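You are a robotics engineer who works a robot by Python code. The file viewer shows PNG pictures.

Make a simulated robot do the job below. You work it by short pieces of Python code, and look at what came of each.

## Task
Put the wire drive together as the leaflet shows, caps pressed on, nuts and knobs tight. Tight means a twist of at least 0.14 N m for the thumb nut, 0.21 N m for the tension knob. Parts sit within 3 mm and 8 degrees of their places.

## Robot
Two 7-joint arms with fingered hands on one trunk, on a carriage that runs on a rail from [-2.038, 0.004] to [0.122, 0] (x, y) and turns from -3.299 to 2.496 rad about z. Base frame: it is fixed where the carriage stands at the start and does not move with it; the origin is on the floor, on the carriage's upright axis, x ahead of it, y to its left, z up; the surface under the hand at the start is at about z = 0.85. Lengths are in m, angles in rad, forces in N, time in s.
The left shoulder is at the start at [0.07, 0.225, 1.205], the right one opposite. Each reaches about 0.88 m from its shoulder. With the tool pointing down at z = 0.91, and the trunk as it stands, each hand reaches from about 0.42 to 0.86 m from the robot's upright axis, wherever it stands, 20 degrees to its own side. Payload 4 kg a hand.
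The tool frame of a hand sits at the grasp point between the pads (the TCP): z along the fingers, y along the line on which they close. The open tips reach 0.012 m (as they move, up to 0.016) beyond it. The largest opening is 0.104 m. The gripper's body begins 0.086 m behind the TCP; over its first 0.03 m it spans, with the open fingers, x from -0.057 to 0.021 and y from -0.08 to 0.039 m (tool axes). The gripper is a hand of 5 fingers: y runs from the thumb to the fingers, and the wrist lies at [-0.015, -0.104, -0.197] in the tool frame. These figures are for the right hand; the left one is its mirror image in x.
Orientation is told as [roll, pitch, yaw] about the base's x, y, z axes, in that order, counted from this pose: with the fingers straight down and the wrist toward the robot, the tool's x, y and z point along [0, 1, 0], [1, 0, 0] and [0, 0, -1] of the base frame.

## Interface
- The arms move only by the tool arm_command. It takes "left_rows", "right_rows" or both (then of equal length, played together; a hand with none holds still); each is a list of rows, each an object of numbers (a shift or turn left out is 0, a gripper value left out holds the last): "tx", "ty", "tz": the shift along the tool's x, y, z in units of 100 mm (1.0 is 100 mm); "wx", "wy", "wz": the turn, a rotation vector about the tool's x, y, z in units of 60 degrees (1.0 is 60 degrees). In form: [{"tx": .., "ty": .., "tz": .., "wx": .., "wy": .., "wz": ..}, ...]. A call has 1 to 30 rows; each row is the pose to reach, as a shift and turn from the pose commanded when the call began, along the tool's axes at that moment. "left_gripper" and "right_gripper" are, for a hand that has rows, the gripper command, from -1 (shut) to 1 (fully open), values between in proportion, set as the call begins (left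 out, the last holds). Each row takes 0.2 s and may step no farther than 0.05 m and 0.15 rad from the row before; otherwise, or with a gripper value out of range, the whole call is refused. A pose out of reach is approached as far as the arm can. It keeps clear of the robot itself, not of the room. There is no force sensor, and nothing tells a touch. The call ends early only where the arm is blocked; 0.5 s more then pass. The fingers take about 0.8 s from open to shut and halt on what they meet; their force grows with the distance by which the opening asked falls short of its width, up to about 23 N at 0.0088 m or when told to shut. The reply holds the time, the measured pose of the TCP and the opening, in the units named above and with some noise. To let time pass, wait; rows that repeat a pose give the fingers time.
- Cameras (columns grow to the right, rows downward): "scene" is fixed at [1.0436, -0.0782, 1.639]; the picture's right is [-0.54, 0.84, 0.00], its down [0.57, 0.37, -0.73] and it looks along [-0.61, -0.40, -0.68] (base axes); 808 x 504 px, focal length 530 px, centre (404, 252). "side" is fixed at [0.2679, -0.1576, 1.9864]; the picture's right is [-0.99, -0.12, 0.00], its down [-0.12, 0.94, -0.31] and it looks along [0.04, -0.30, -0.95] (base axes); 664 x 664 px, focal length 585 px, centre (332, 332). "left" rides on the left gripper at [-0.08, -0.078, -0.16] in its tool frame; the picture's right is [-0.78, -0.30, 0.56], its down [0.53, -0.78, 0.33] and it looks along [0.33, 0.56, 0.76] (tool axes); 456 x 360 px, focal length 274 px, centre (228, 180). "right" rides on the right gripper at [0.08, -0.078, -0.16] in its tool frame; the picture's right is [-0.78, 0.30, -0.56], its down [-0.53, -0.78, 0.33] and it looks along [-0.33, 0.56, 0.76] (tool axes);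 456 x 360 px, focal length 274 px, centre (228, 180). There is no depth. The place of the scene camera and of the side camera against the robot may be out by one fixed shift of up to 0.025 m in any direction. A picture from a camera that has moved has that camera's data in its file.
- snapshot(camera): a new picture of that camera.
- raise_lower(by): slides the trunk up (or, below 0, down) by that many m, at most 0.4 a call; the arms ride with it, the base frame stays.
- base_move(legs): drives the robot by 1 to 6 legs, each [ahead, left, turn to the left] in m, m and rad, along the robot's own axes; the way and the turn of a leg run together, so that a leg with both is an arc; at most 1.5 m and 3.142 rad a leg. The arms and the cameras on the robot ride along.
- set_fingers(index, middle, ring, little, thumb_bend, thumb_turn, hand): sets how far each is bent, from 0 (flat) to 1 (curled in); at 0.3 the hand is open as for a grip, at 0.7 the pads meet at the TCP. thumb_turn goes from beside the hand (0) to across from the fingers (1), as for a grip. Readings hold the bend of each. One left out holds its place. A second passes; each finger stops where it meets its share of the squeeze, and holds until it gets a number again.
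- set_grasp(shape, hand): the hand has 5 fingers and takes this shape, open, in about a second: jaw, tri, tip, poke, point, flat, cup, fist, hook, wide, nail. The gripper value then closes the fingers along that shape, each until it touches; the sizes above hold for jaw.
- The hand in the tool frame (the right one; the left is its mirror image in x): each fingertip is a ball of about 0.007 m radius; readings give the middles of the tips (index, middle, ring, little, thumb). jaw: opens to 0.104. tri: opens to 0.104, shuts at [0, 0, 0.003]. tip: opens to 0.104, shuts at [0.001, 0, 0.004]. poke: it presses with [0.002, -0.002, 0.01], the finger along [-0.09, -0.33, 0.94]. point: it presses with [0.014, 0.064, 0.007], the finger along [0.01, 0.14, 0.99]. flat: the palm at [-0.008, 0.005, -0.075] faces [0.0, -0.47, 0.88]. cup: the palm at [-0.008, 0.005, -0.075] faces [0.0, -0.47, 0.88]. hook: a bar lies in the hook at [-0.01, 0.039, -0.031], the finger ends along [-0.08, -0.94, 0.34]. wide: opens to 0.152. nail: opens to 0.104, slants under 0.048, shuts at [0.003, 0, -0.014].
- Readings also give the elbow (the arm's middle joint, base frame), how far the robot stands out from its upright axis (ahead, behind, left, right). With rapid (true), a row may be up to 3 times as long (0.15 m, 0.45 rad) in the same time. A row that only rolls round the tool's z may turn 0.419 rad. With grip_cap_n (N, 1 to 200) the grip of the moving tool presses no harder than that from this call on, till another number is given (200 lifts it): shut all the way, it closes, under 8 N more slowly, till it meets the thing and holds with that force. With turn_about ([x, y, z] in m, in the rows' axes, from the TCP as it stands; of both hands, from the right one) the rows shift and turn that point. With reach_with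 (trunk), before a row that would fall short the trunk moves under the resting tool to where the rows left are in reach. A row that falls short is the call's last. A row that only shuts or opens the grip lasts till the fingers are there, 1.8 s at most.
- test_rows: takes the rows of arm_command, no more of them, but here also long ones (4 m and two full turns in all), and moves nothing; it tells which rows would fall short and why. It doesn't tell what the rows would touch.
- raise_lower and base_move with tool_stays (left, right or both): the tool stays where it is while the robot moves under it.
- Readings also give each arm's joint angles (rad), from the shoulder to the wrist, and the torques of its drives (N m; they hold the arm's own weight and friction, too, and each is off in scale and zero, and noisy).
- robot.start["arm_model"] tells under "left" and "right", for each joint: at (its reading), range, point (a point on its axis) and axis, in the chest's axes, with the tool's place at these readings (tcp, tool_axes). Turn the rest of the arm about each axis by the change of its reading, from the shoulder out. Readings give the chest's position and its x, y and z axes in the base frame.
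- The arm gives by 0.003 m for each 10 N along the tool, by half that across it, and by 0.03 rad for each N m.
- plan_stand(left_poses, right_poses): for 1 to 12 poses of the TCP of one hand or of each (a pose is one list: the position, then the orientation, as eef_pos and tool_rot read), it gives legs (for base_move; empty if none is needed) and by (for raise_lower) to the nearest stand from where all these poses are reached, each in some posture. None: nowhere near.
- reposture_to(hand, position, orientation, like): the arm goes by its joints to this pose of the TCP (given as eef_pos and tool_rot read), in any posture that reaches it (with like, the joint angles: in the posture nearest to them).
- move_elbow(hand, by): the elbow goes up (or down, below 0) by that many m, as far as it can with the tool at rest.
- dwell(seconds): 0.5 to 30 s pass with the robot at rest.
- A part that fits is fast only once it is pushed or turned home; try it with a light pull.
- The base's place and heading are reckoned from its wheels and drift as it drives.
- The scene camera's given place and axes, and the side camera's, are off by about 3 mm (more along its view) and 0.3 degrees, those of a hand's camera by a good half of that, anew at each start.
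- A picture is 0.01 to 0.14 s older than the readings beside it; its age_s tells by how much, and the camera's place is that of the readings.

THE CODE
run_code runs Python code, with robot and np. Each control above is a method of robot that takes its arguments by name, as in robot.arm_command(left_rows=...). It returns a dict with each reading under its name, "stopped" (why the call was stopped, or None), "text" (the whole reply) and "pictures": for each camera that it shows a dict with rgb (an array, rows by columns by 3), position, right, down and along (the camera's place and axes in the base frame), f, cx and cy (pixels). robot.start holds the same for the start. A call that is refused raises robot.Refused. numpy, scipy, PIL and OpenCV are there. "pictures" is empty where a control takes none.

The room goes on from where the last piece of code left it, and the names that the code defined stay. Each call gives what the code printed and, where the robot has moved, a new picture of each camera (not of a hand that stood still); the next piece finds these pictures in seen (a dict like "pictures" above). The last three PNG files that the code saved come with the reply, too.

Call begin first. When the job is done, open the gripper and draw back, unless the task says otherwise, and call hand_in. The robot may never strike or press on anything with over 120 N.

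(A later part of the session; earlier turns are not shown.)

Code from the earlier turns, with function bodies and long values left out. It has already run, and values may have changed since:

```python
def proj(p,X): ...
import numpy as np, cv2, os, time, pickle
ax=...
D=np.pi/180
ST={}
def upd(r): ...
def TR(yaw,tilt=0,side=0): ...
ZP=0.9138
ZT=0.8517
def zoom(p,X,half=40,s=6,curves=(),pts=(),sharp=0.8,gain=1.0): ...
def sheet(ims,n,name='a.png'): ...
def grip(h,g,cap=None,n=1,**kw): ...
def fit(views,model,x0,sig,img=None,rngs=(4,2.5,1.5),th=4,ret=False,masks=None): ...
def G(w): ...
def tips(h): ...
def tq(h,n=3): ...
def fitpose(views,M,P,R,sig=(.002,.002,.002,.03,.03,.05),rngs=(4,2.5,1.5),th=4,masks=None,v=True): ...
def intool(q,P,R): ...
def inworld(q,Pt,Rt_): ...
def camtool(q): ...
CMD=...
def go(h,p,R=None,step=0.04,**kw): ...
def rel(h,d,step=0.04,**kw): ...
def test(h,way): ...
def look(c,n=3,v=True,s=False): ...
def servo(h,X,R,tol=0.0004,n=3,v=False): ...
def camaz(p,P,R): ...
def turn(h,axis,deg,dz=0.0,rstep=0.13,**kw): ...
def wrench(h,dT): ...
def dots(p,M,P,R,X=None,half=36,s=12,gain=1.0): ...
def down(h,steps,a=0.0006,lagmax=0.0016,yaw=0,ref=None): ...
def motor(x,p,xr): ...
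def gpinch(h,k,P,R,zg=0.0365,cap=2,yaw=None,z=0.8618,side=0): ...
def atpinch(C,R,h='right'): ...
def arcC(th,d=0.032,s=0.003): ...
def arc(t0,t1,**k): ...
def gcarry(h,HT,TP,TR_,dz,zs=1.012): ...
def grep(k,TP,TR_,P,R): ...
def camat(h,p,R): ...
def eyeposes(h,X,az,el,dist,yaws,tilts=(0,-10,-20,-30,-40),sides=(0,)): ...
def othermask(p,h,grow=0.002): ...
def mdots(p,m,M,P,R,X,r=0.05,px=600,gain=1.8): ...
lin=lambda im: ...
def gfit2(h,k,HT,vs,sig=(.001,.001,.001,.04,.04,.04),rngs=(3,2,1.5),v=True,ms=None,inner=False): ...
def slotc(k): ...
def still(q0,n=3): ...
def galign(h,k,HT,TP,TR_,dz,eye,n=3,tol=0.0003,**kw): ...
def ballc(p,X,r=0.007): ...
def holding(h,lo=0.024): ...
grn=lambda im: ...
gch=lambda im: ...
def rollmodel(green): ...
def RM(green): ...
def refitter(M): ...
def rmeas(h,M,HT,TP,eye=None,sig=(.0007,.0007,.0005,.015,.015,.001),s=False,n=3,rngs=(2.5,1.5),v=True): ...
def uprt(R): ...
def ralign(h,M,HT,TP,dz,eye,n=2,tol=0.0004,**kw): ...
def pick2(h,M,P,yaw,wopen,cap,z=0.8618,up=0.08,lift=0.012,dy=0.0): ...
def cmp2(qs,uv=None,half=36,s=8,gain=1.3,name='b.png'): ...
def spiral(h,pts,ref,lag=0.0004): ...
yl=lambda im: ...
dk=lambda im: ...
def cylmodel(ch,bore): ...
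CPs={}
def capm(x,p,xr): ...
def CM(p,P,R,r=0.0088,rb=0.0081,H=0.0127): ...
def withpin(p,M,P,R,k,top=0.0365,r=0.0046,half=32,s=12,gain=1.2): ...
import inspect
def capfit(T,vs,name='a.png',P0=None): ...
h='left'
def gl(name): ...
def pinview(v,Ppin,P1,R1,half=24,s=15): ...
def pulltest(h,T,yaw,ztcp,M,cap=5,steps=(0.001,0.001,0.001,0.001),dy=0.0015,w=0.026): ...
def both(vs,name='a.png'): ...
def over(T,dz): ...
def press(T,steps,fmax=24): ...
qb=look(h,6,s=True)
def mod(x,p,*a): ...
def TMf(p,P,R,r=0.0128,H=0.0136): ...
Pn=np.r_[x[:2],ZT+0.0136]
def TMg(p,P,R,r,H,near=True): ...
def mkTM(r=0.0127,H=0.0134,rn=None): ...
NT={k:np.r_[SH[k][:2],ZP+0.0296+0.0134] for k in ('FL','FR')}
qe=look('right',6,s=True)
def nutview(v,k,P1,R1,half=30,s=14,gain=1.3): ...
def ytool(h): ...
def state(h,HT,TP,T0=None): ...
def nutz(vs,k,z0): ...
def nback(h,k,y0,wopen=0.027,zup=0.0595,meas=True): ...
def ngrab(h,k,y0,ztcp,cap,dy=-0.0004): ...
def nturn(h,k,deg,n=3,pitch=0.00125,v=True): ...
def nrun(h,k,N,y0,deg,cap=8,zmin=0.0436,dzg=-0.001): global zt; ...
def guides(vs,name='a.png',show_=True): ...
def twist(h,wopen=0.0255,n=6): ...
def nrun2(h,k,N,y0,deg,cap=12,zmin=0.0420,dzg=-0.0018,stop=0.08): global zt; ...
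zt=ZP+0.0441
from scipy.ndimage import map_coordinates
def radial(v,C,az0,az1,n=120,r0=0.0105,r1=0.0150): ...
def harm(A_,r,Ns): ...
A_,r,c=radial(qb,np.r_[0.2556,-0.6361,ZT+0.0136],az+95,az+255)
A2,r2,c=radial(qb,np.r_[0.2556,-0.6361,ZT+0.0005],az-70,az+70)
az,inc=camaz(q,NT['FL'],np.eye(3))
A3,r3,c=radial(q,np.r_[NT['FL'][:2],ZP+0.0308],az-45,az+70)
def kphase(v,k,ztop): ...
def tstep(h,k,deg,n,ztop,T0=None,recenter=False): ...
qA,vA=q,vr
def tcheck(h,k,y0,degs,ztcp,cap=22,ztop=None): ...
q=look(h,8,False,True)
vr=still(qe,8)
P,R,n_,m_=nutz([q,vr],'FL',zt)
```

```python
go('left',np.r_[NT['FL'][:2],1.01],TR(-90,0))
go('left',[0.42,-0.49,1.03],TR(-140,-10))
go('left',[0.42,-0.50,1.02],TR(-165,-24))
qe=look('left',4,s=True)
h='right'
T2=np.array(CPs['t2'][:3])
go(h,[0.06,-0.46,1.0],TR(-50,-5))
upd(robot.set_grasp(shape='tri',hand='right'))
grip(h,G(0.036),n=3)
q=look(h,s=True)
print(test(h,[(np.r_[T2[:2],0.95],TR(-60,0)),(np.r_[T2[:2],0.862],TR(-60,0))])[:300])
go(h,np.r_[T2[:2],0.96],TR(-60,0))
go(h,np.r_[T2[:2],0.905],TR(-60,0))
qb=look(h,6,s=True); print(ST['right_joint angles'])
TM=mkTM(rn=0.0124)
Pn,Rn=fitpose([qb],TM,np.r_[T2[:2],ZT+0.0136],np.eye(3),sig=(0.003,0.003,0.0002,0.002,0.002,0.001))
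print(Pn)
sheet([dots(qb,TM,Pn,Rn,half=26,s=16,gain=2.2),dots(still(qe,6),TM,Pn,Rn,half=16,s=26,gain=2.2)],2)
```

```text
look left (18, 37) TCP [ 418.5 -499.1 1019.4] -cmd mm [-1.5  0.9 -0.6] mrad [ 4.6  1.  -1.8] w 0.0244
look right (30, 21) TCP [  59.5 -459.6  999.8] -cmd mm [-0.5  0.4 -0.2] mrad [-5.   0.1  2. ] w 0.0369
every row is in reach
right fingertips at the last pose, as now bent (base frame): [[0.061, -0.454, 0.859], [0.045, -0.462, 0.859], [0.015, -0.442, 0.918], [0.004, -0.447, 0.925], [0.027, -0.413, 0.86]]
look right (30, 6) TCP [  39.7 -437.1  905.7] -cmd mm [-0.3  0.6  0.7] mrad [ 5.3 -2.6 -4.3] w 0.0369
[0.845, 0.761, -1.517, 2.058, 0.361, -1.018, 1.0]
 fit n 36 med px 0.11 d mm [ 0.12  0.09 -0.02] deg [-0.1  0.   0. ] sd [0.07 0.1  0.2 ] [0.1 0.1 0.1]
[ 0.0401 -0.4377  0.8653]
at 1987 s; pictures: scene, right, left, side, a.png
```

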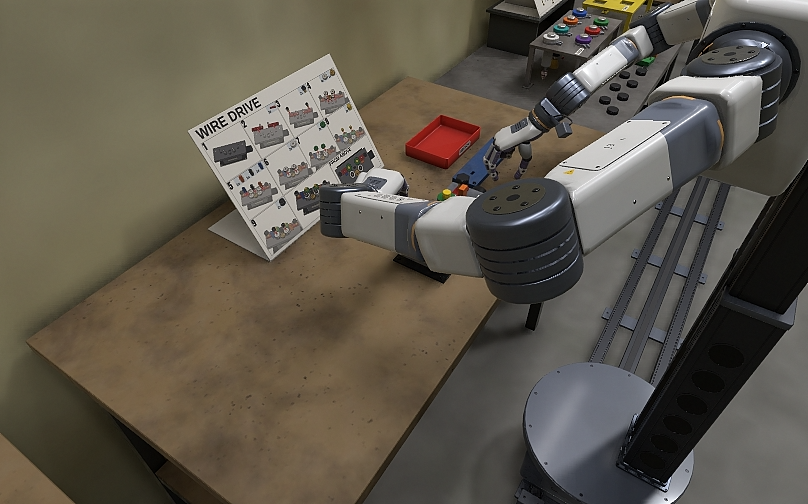

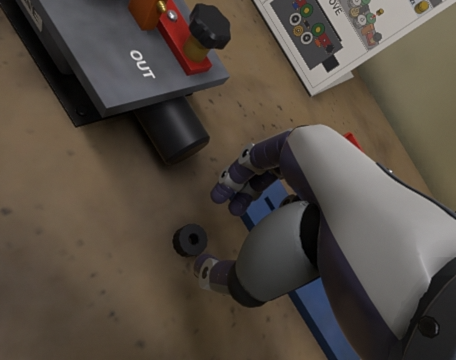

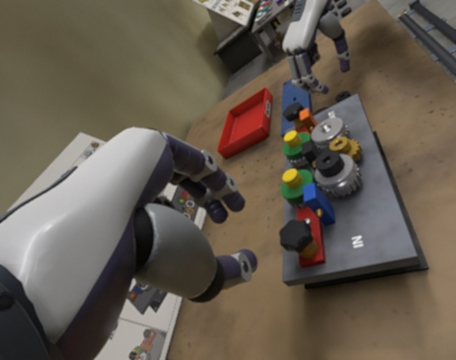

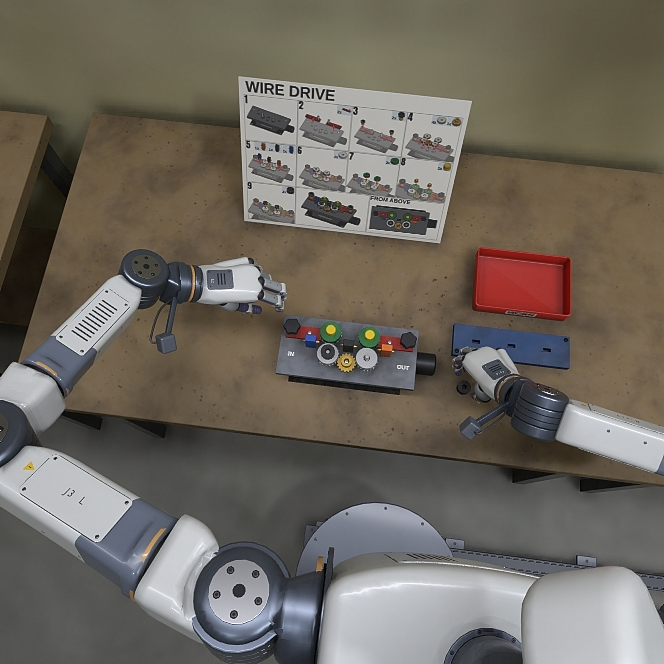

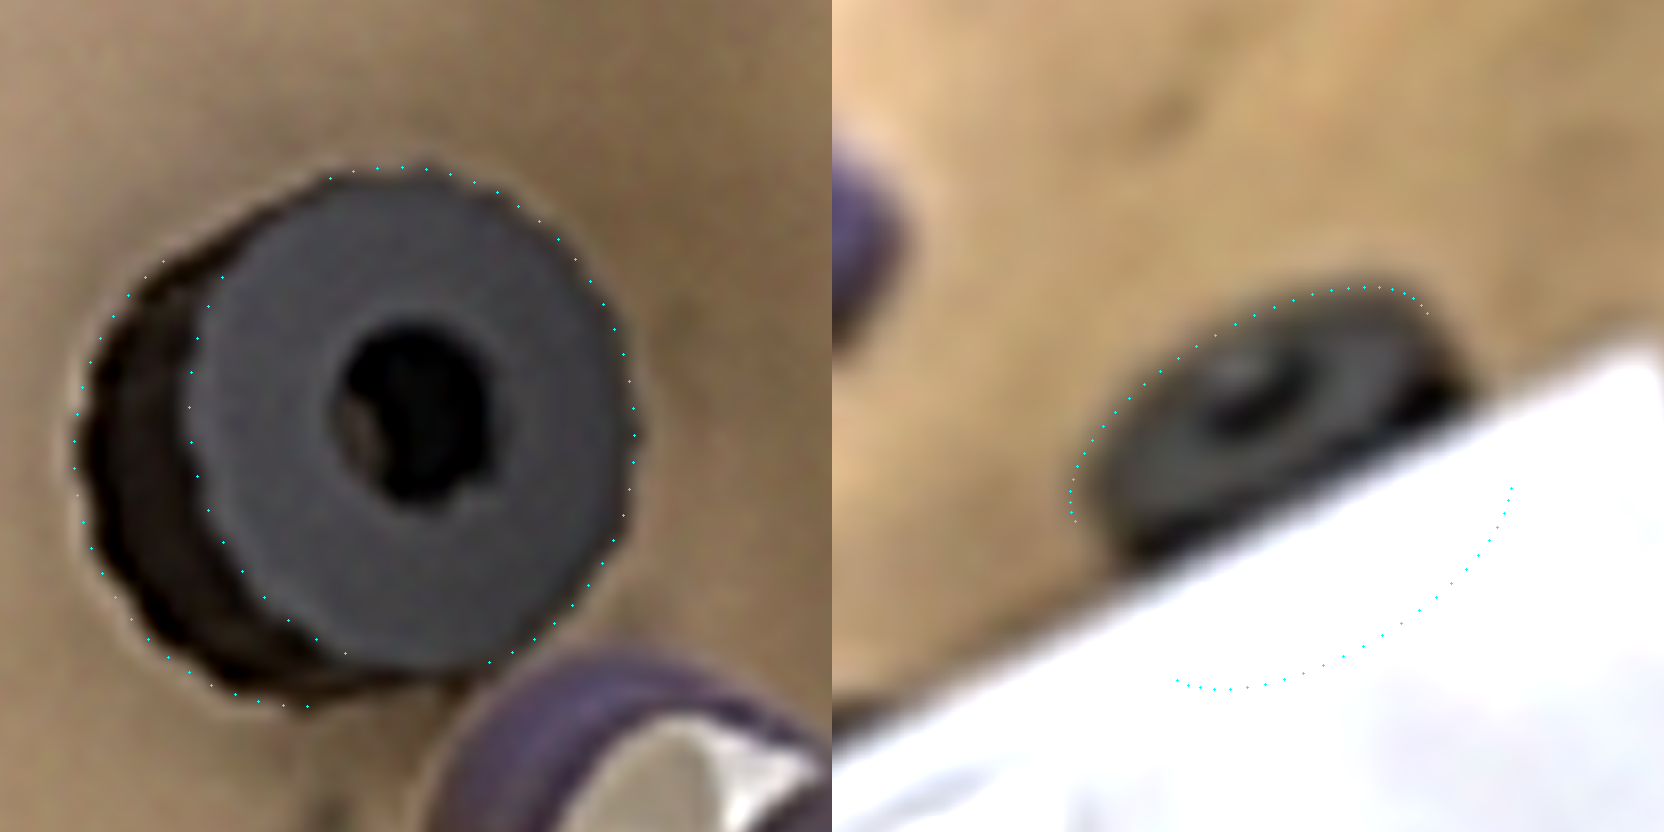

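```python
qg,q,HT=pick2(h,TM,Pn,-60,0.036,6,z=0.8636,up=0.04,dy=0.0)
holding(h,0.012)
p,R=CMD[h]; go(h,p+[0,0,0.03],R,step=0.008); holding(h,0.012)
q=look(h,5,s=True)
for qq,PP_ in ((qg,Pn),(q,inworld(q,*HT)[0])):
    Pg,Rg_=fitpose([qq],TM,PP_.copy(),np.eye(3),sig=(0.002,0.002,0.0002,0.1,0.1,0.001),rngs=(4,2,1.5),v=False); t=intool(qq,Pg,Rg_); print(np.round(t[0]*1000,1),np.round(t[1][:2,2]/D,1),fit.info['n'],round(fit.info['med'],2))
sheet([zoom(qg,camtool(qg)[0],half=30,s=14,gain=2.2),zoom(q,camtool(q)[0],half=30,s=14,gain=2.2)],2); print(tips(h))
X=NT['FR']
print(test(h,[(np.r_[T2[:2],1.0],TR(-60,0)),(X+[0,0,0.045],TR(-30,0)),(X+[0,0,0.045],TR(15,0)),(X,TR(15,0)),(X,TR(-50,0)),(X,TR(-120,0))])[:300])
```

```text
look right (26, 6) TCP [  40.1 -437.9  864.2] -cmd mm [ 0.  -0.2  0.9] mrad [ 4.6 -2.   4.3] w 0.0369
in tool [ 0.2  0.6 -1. ] [[8.7, 15.8, 4.2], [-8.0, 15.8, 3.7], [-0.3, -18.0, 2.9]] 0.0205
look right (30, 7) TCP [  39.8 -437.8  905.8] -cmd mm [-0.7  0.9 -0.3] mrad [ 0.4  0.4 -0.7] w 0.0205
[ 0.2  0.5 -1.1] [-0.3  0.5] 16 0.18
[ 0.3  0.4 -1. ] [-1.2  0.1] 23 0.13
[[8.7, 15.8, 4.2], [-8.0, 15.8, 3.7], [-26.0, -3.7, -65.2], [-37.1, -4.8, -71.8], [-0.3, -18.0, 2.9]]
every row is in reach
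right fingertips at the last pose, as now bent (base frame): [[0.236, -0.469, 0.953], [0.221, -0.46, 0.952], [0.216, -0.434, 1.021], [0.207, -0.428, 1.027], [0.245, -0.435, 0.953]]
at 1994 s; pictures: scene, right, side, a.png
```

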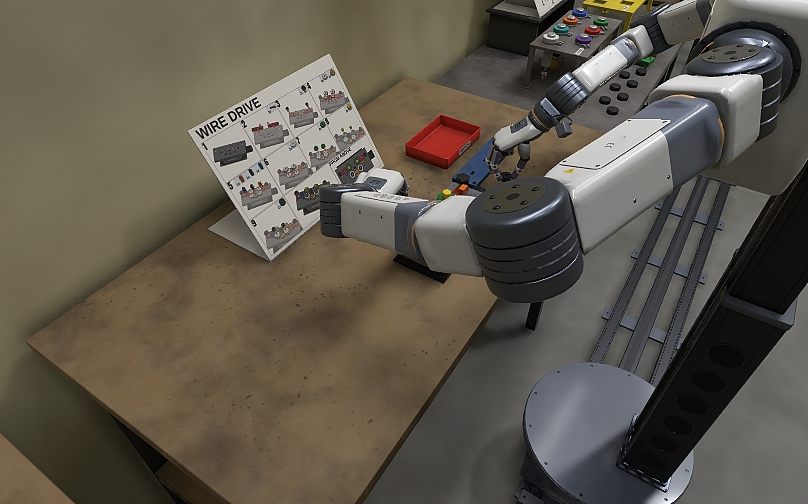

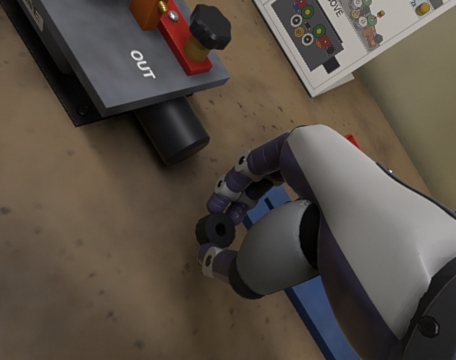

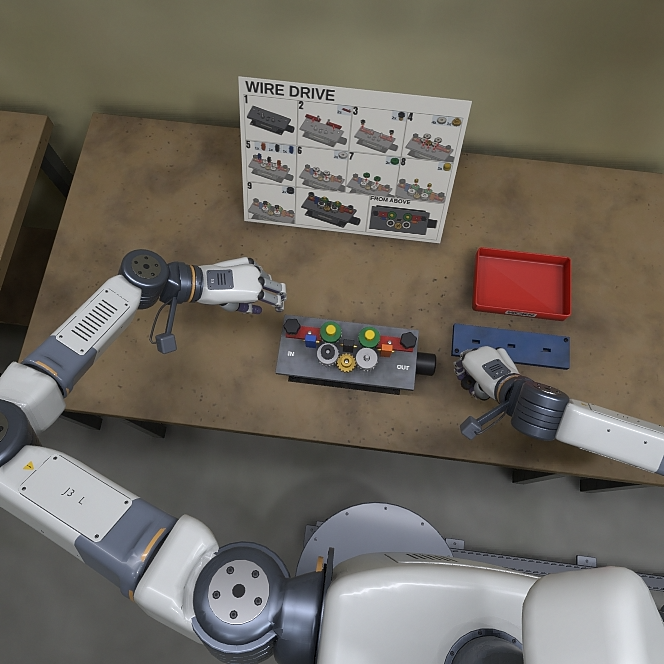

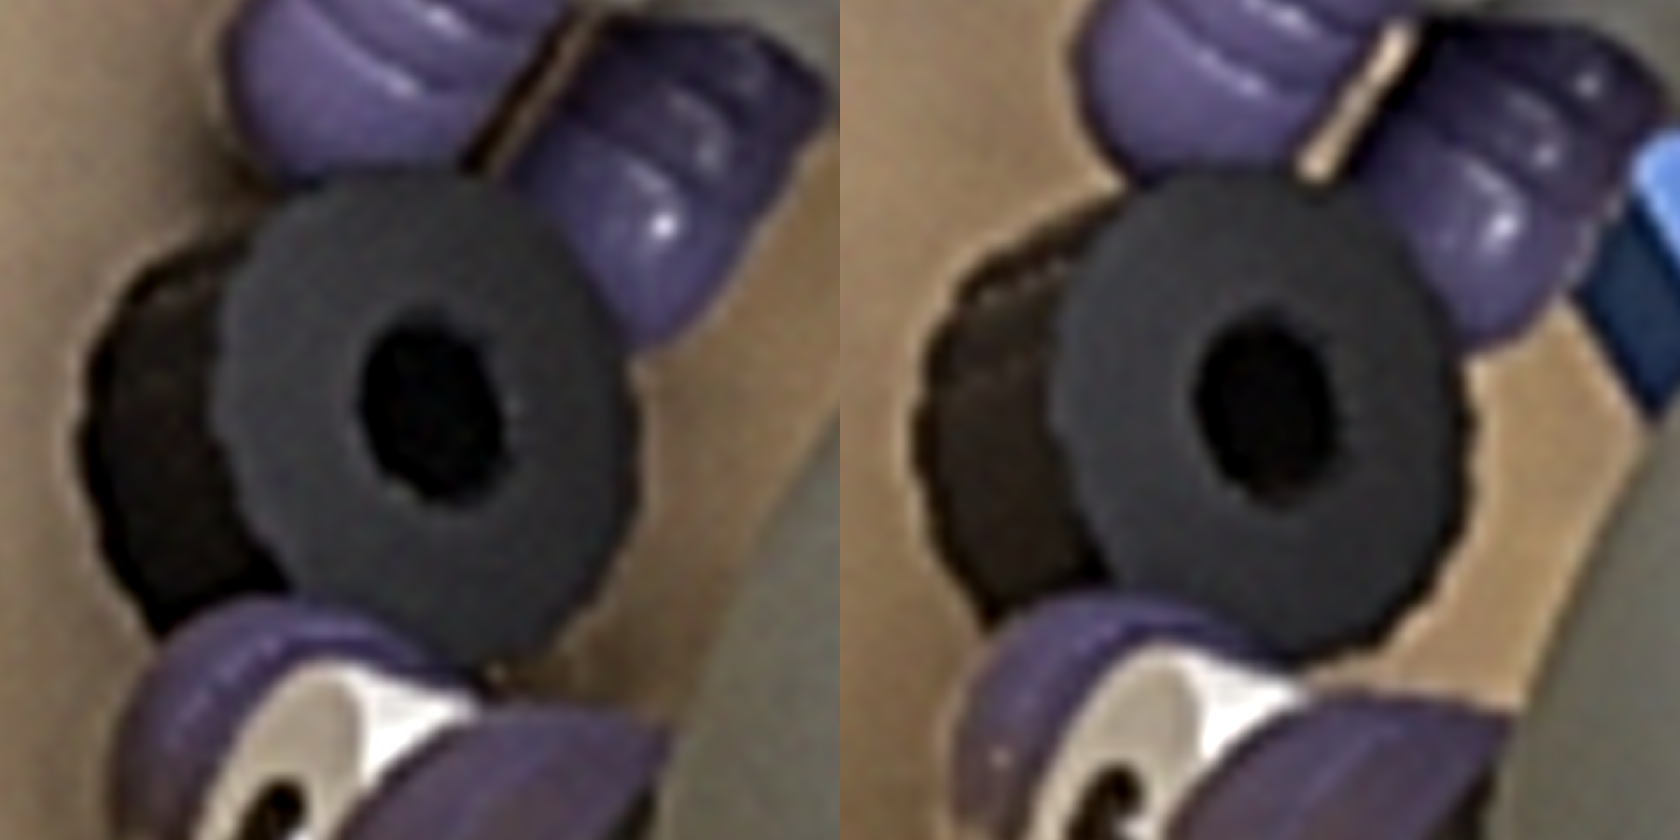

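```python
HT=(np.array([0.0003,0.0004,-0.0010]),np.diag([1,-1,-1.]))
p,R=CMD[h]
go(h,[p[0],p[1],1.0],R,step=0.015)
Rg=TR(-75,0); X=NT['FR']+[0,0,0.020]
go(h,np.r_[X[:2],1.0],Rg,step=0.015); holding(h,0.012)
servo(h,X-Rg@HT[0],Rg)
qe=look('left',6,s=True)
TM=mkTM()
vs,P1,R1,H_=rmeas(h,TM,HT,NT['FR'],eye=qe,sig=(0.0007,0.0007,0.0007,0.015,0.015,0.001),s=True)
sheet([nutview(v,'FR',P1,R1) for v in vs],2); print(ST['right_joint angles'])
```

```text
servo right left over mm [ 0.38  0.92 -0.02] (18, 37)
look left (19, 37) TCP [ 419.1 -499.7 1019.8] -cmd mm [ 0.6 -0.6  0.4] mrad [ 2.  -1.2  0.8] w 0.0244
part-target [-0.82 -0.7  20.26] tilt [0.4 0.6] in tool [-0.1  0.1 -1.2] tcp-cmd [0. 0. 0.] n 44 med 0.10 (19, 38)
[0.972, 0.112, -1.492, 1.796, 0.356, -1.543, 1.325]
at 2002 s; pictures: scene, right, side, a.png
```

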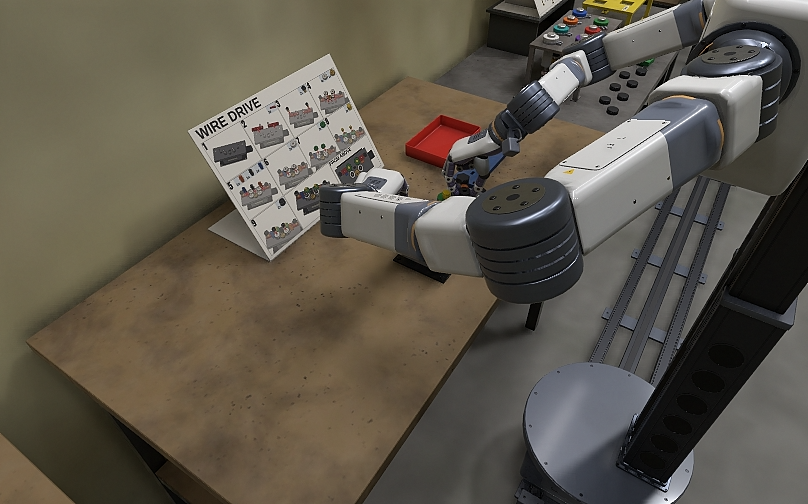

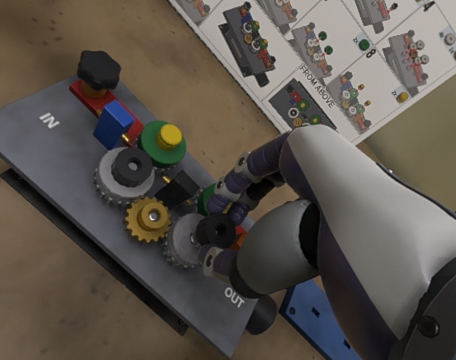

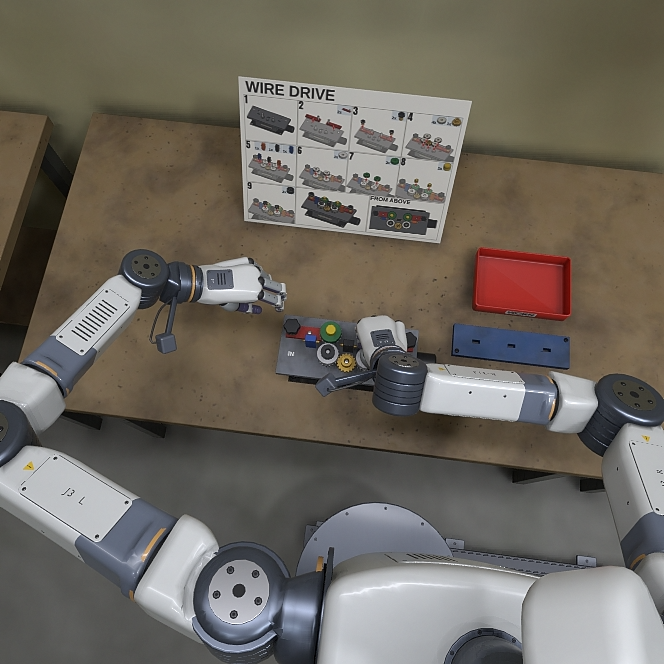

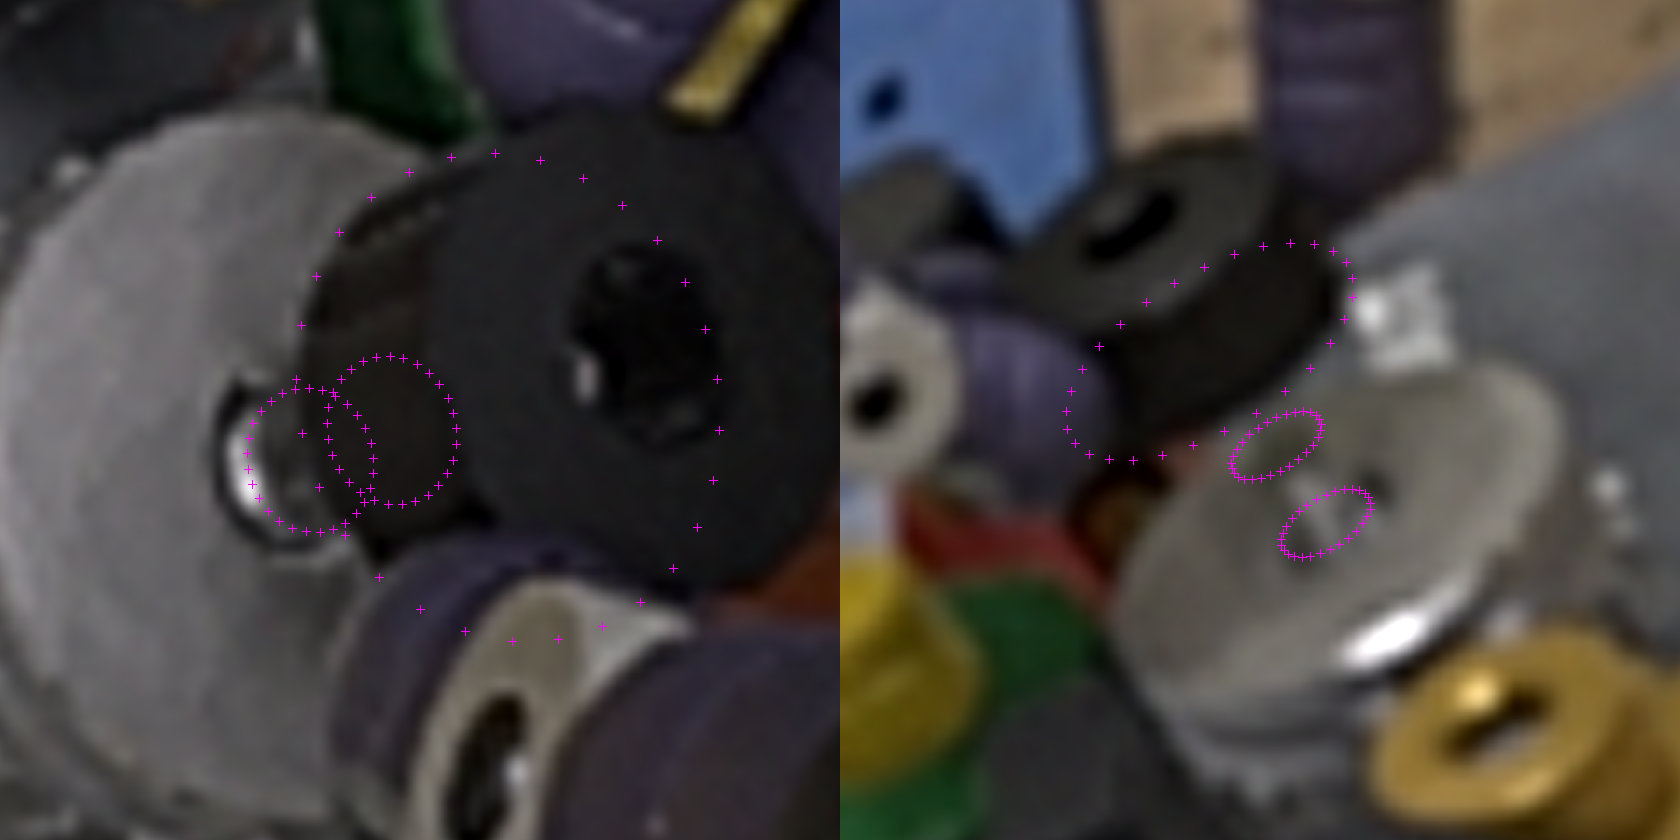

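```python
print(np.round(robot.start['arm_model']['right']['range'],2).tolist())
HT=(np.array([0.0001,0.0003,-0.0011]),HT[1])
p,R=CMD[h]
turn(h,p+R@HT[0],87,rstep=0.12); holding(h,0.012)
Rg=TR(12,0); X=NT['FR']+[0,0,0.0125]
servo(h,X-Rg@HT[0],Rg,tol=0.0003,n=4)
vs,P1,R1,H_=rmeas(h,TM,HT,NT['FR'],sig=(0.0005,0.0005,0.0003,0.01,0.01,0.001),s=True)
print(ST['right_joint angles'])
sheet([nutview(v,'FR',P1,R1) for v in (vs[0],still(qe))],2)
```

```text
[[-1.15, 2.97], [-0.4, 2.57], [-2.57, 2.57], [0.03, 2.51], [-2.86, 2.86], [-2.01, 2.01], [-3.0, 3.0]]
servo right left over mm [-0.27 -0.4  -0.2 ] (31, 26)
part-target [ 0.27  0.53 12.69] tilt [0.1 0.2] in tool [ 0.2  0.3 -1.1] tcp-cmd [0. 0. 0.] n 16 med 0.11 (31, 26)
[1.194, 0.223, -1.581, 1.503, 1.567, -0.901, -0.628]
at 2007 s; pictures: scene, right, side, a.png
```

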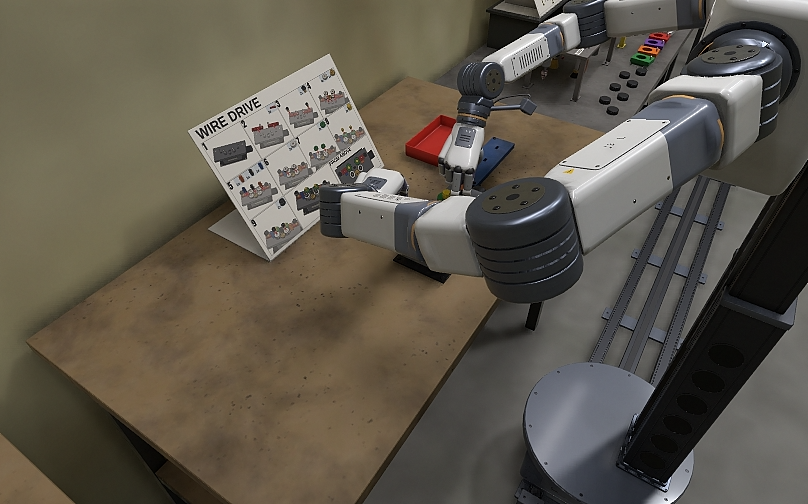

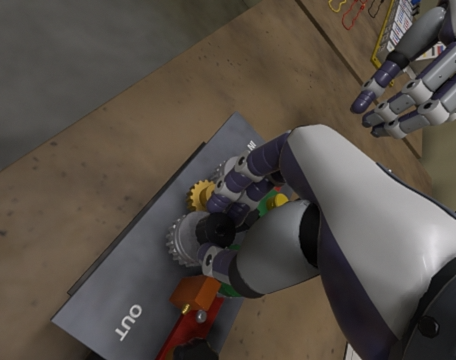

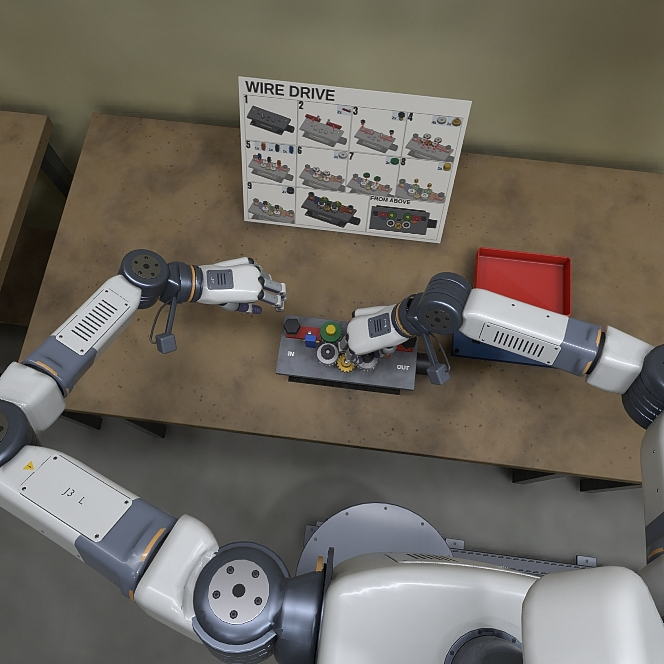

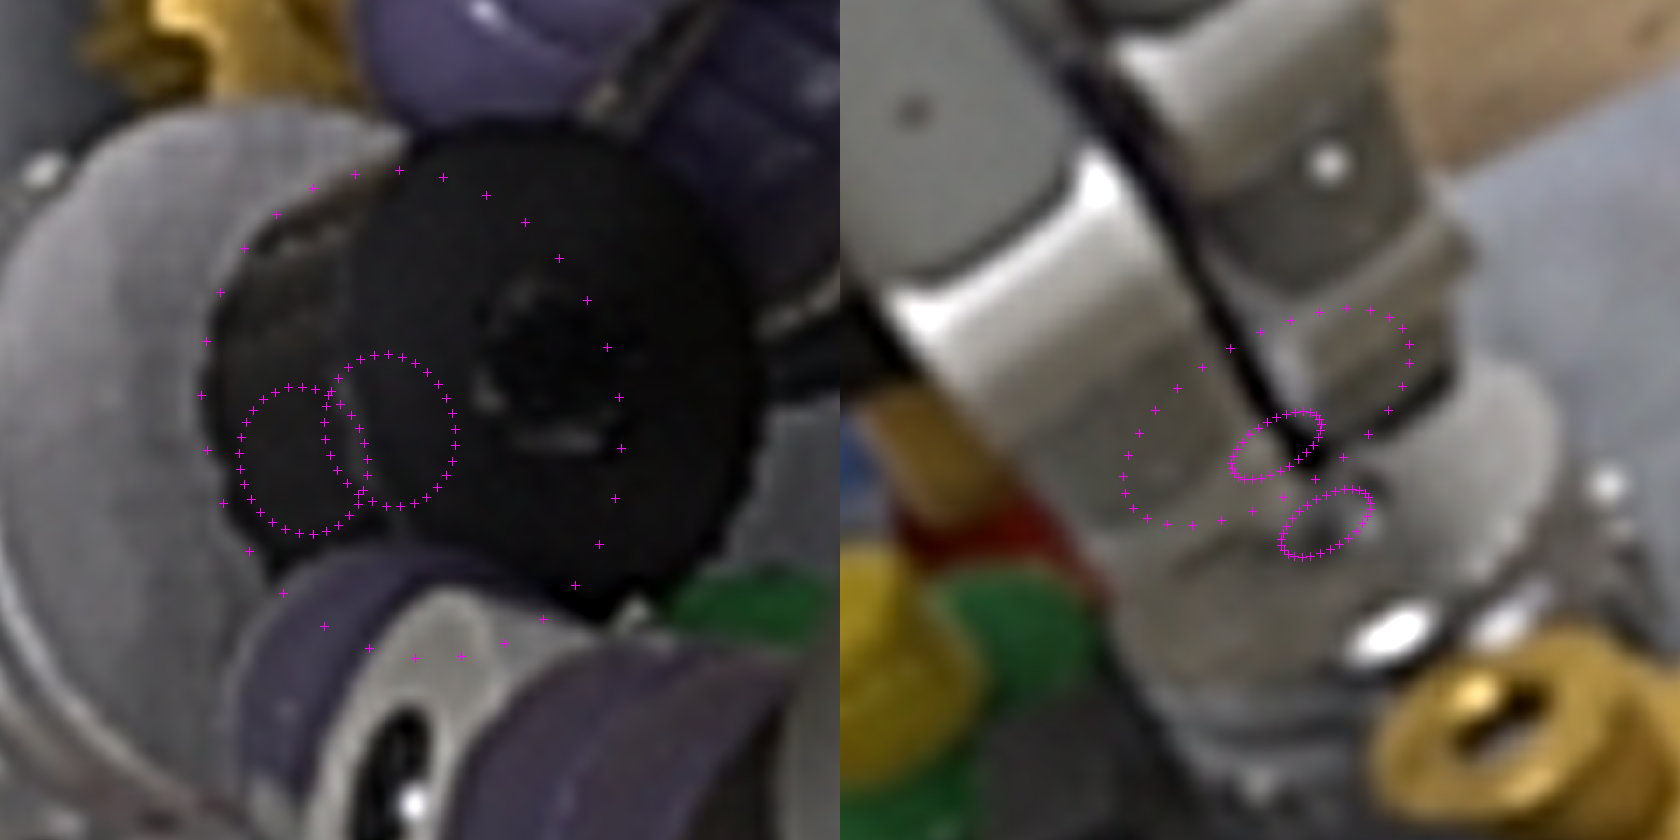

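```python
rel(h,(-0.0002,-0.0004,0),0.003)
T0=tq(h,4)
down(h,[-0.0015,-0.001,-0.001,-0.001,-0.001,-0.001,-0.001,-0.001,-0.0007],lagmax=0.0016,ref=(HT,NT['FR']))
vs,P1,R1,H_=rmeas(h,TM,HT,NT['FR'],sig=(0.0005,0.0005,0.0005,0.03,0.03,0.001))
print(wrench(h,tq(h,4)-T0))
sheet([nutview(v,'FR',P1,R1) for v in (vs[0],still(qe))],2)
```

```text
tcp-cmd [-0.3 -1.  -0.7] part-target [-0.2 -1.  10.5] (29, 26) 0.0198
tcp-cmd [-0.2 -1.1 -0.8] part-target [-0.1 -1.1  9.4] (28, 26) 0.0198
tcp-cmd [-0.1 -1.1  0.1] part-target [-0.1 -1.1  9.3] (26, 26) 0.0199
tcp-cmd [-0.1 -0.8 -0.8] part-target [-0.1 -0.8  7.4] (30, 25) 0.0204
tcp-cmd [ 0.  -0.6 -1.2] part-target [ 0.1 -0.6  6. ] (28, 25) 0.0204
tcp-cmd [-0.4 -0.5 -0.1] part-target [-0.4 -0.4  6.1] (27, 25) 0.0204
tcp-cmd [-0.3 -0.6  0.4] part-target [-0.2 -0.6  5.7] (27, 25) 0.0205
tcp-cmd [-0.2 -0.6  0.9] part-target [-0.1 -0.5  5.1] (27, 25) 0.0206
tcp-cmd [-0.2 -0.6  1.6] part-target [-0.1 -0.6  5.2] (27, 25) 0.0206
part-target [ 0.45 -0.2   5.25] tilt [-0.4  0.1] in tool [ 0.4  0.9 -1.2] tcp-cmd [-0.2 -0.6  1.6] n 16 med 0.12 (26, 25)
(array([ 0.1713, -0.0628, -3.3545]), array([-0.0066,  0.0037,  0.0201]))
at 2016 s; pictures: scene, right, side, a.png
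```

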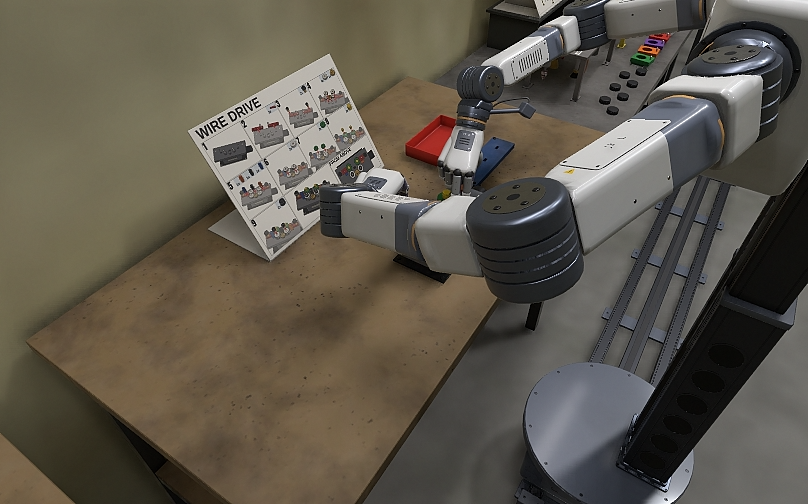

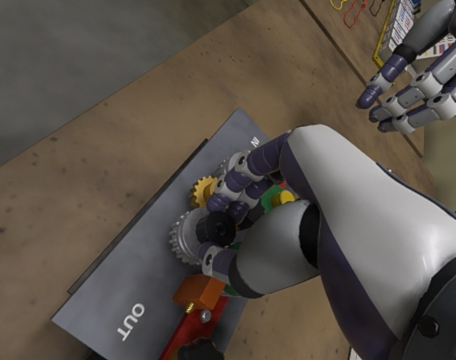

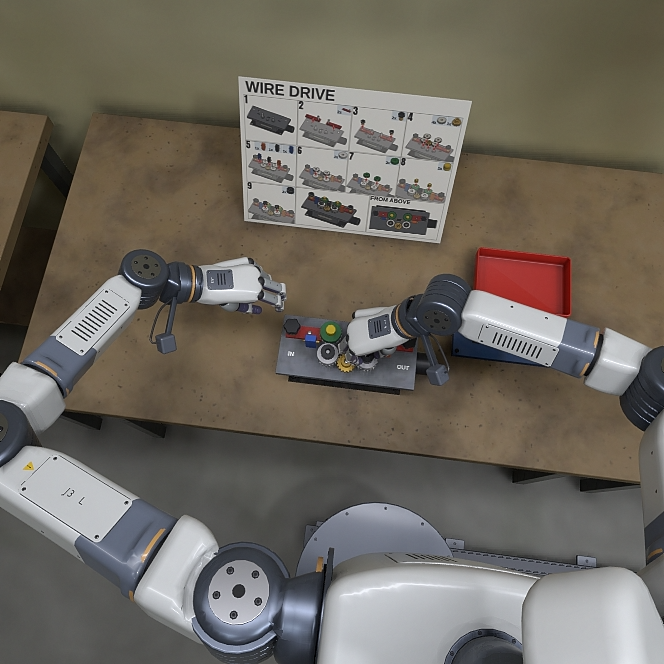

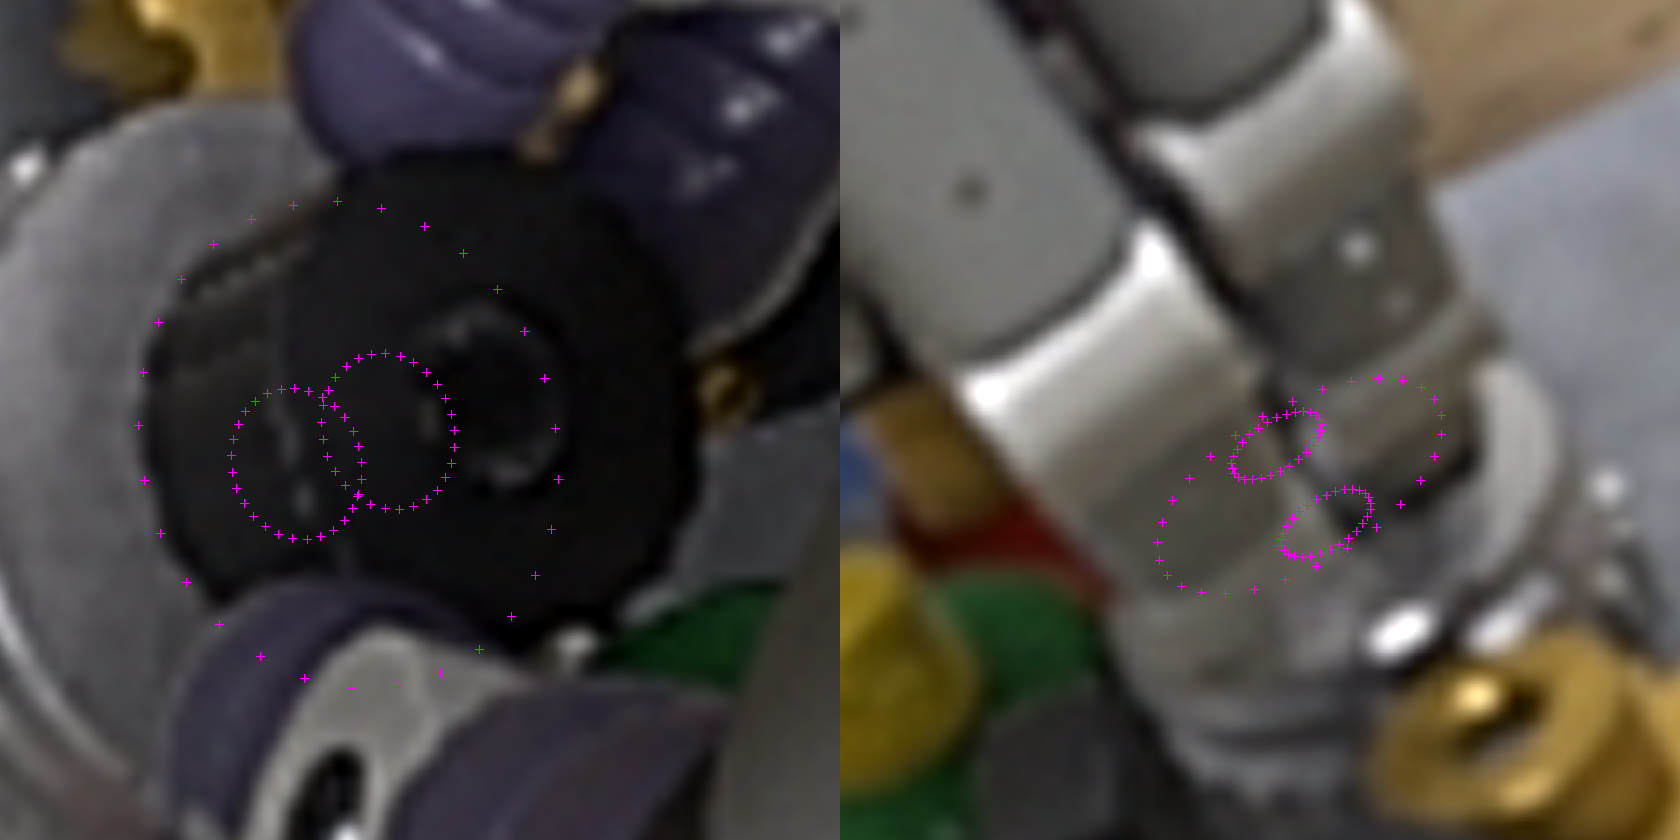

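```python
rel(h,(0,0,-0.0004),0.003)
p,R=CMD[h]; AXc=p+R@HT[0]+[-0.0001,-0.0002,0]
for d in (15,20,20,20,20,15,15):
    turn(h,AXc,-d,dz=-0.00125*d/360)
    q=state(h,HT,NT['FR'])
    if ST['stopped']: print(ST['stopped']); break
print(ST['right_joint angles'])
rel(h,(0,0,0.001),0.003); q=state(h,HT,NT['FR']); T0=tq(h,4)
for i in range(3):
    rel(h,(0,0,0.001),0.003); q=state(h,HT,NT['FR']); print('   F',np.round(wrench(h,tq(h,3)-T0)[0],1))
rel(h,(0,0,-0.002),0.003); q=state(h,HT,NT['FR'])
sheet([zoom(v,NT['FR'],half=30,s=14,gain=1.5) for v in (q,still(qe))],2)
```

```text
yaw -3.1 lag [-0.3 -0.2  1.9] part [-0.2 -0.2  5. ] J7 0.04 w 0.0195 ylag -0.1 (31, 23)
yaw -23.2 lag [-0.7 -0.1  1.9] part [-0.5 -0.2  4.9] J7 0.00 w 0.0194 ylag -0.2 (31, 29)
yaw -43.1 lag [-0.6  0.   1.4] part [-0.5 -0.1  4.3] J7 0.17 w 0.0200 ylag -0.0 (41, 36)
yaw -63.0 lag [-0.4  0.3  1.6] part [-0.3  0.1  4.5] J7 0.10 w 0.0201 ylag -0.0 (20, 40)
yaw -82.8 lag [-0.6  0.5  1.3] part [-0.5  0.2  4. ] J7 0.02 w 0.0201 ylag 0.2 (20, 35)
yaw -98.3 lag [-0.5  0.4  1. ] part [-0.4  0.   3.8] J7 0.14 w 0.0201 ylag -0.2 (18, 27)
yaw -113.4 lag [-1.   0.8  0.7] part [-0.9  0.4  3.4] J7 0.05 w 0.0201 ylag -0.3 (34, 31)
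[0.972, -0.091, -1.539, 1.569, 0.365, -1.904, 1.901]
yaw -113.3 lag [-1.   0.7 -0. ] part [-1.   0.3  3.6] J7 0.01 w 0.0201 ylag -0.3 (32, 31)
yaw -113.3 lag [-1.2  0.7 -0.4] part [-1.2  0.3  4.2] J7 0.06 w 0.0201 ylag -0.2 (34, 31)
   F [-0.2 -0.1  1.5]
yaw -113.3 lag [-1.2  0.6 -1.4] part [-1.2  0.3  4.3] J7 0.11 w 0.0201 ylag -0.2 (34, 31)
   F [-0.3  0.   2.4]
yaw -113.3 lag [-1.2  0.3 -2. ] part [-1.1 -0.   4.7] J7 0.00 w 0.0199 ylag -0.2 (33, 32)
   F [ 0.5 -0.8  4.5]
yaw -113.3 lag [-1.1  0.2 -0.2] part [-1.1 -0.1  4.5] J7 0.09 w 0.0209 ylag -0.2 (35, 31)
at 2032 s; pictures: scene, right, side, a.png
```

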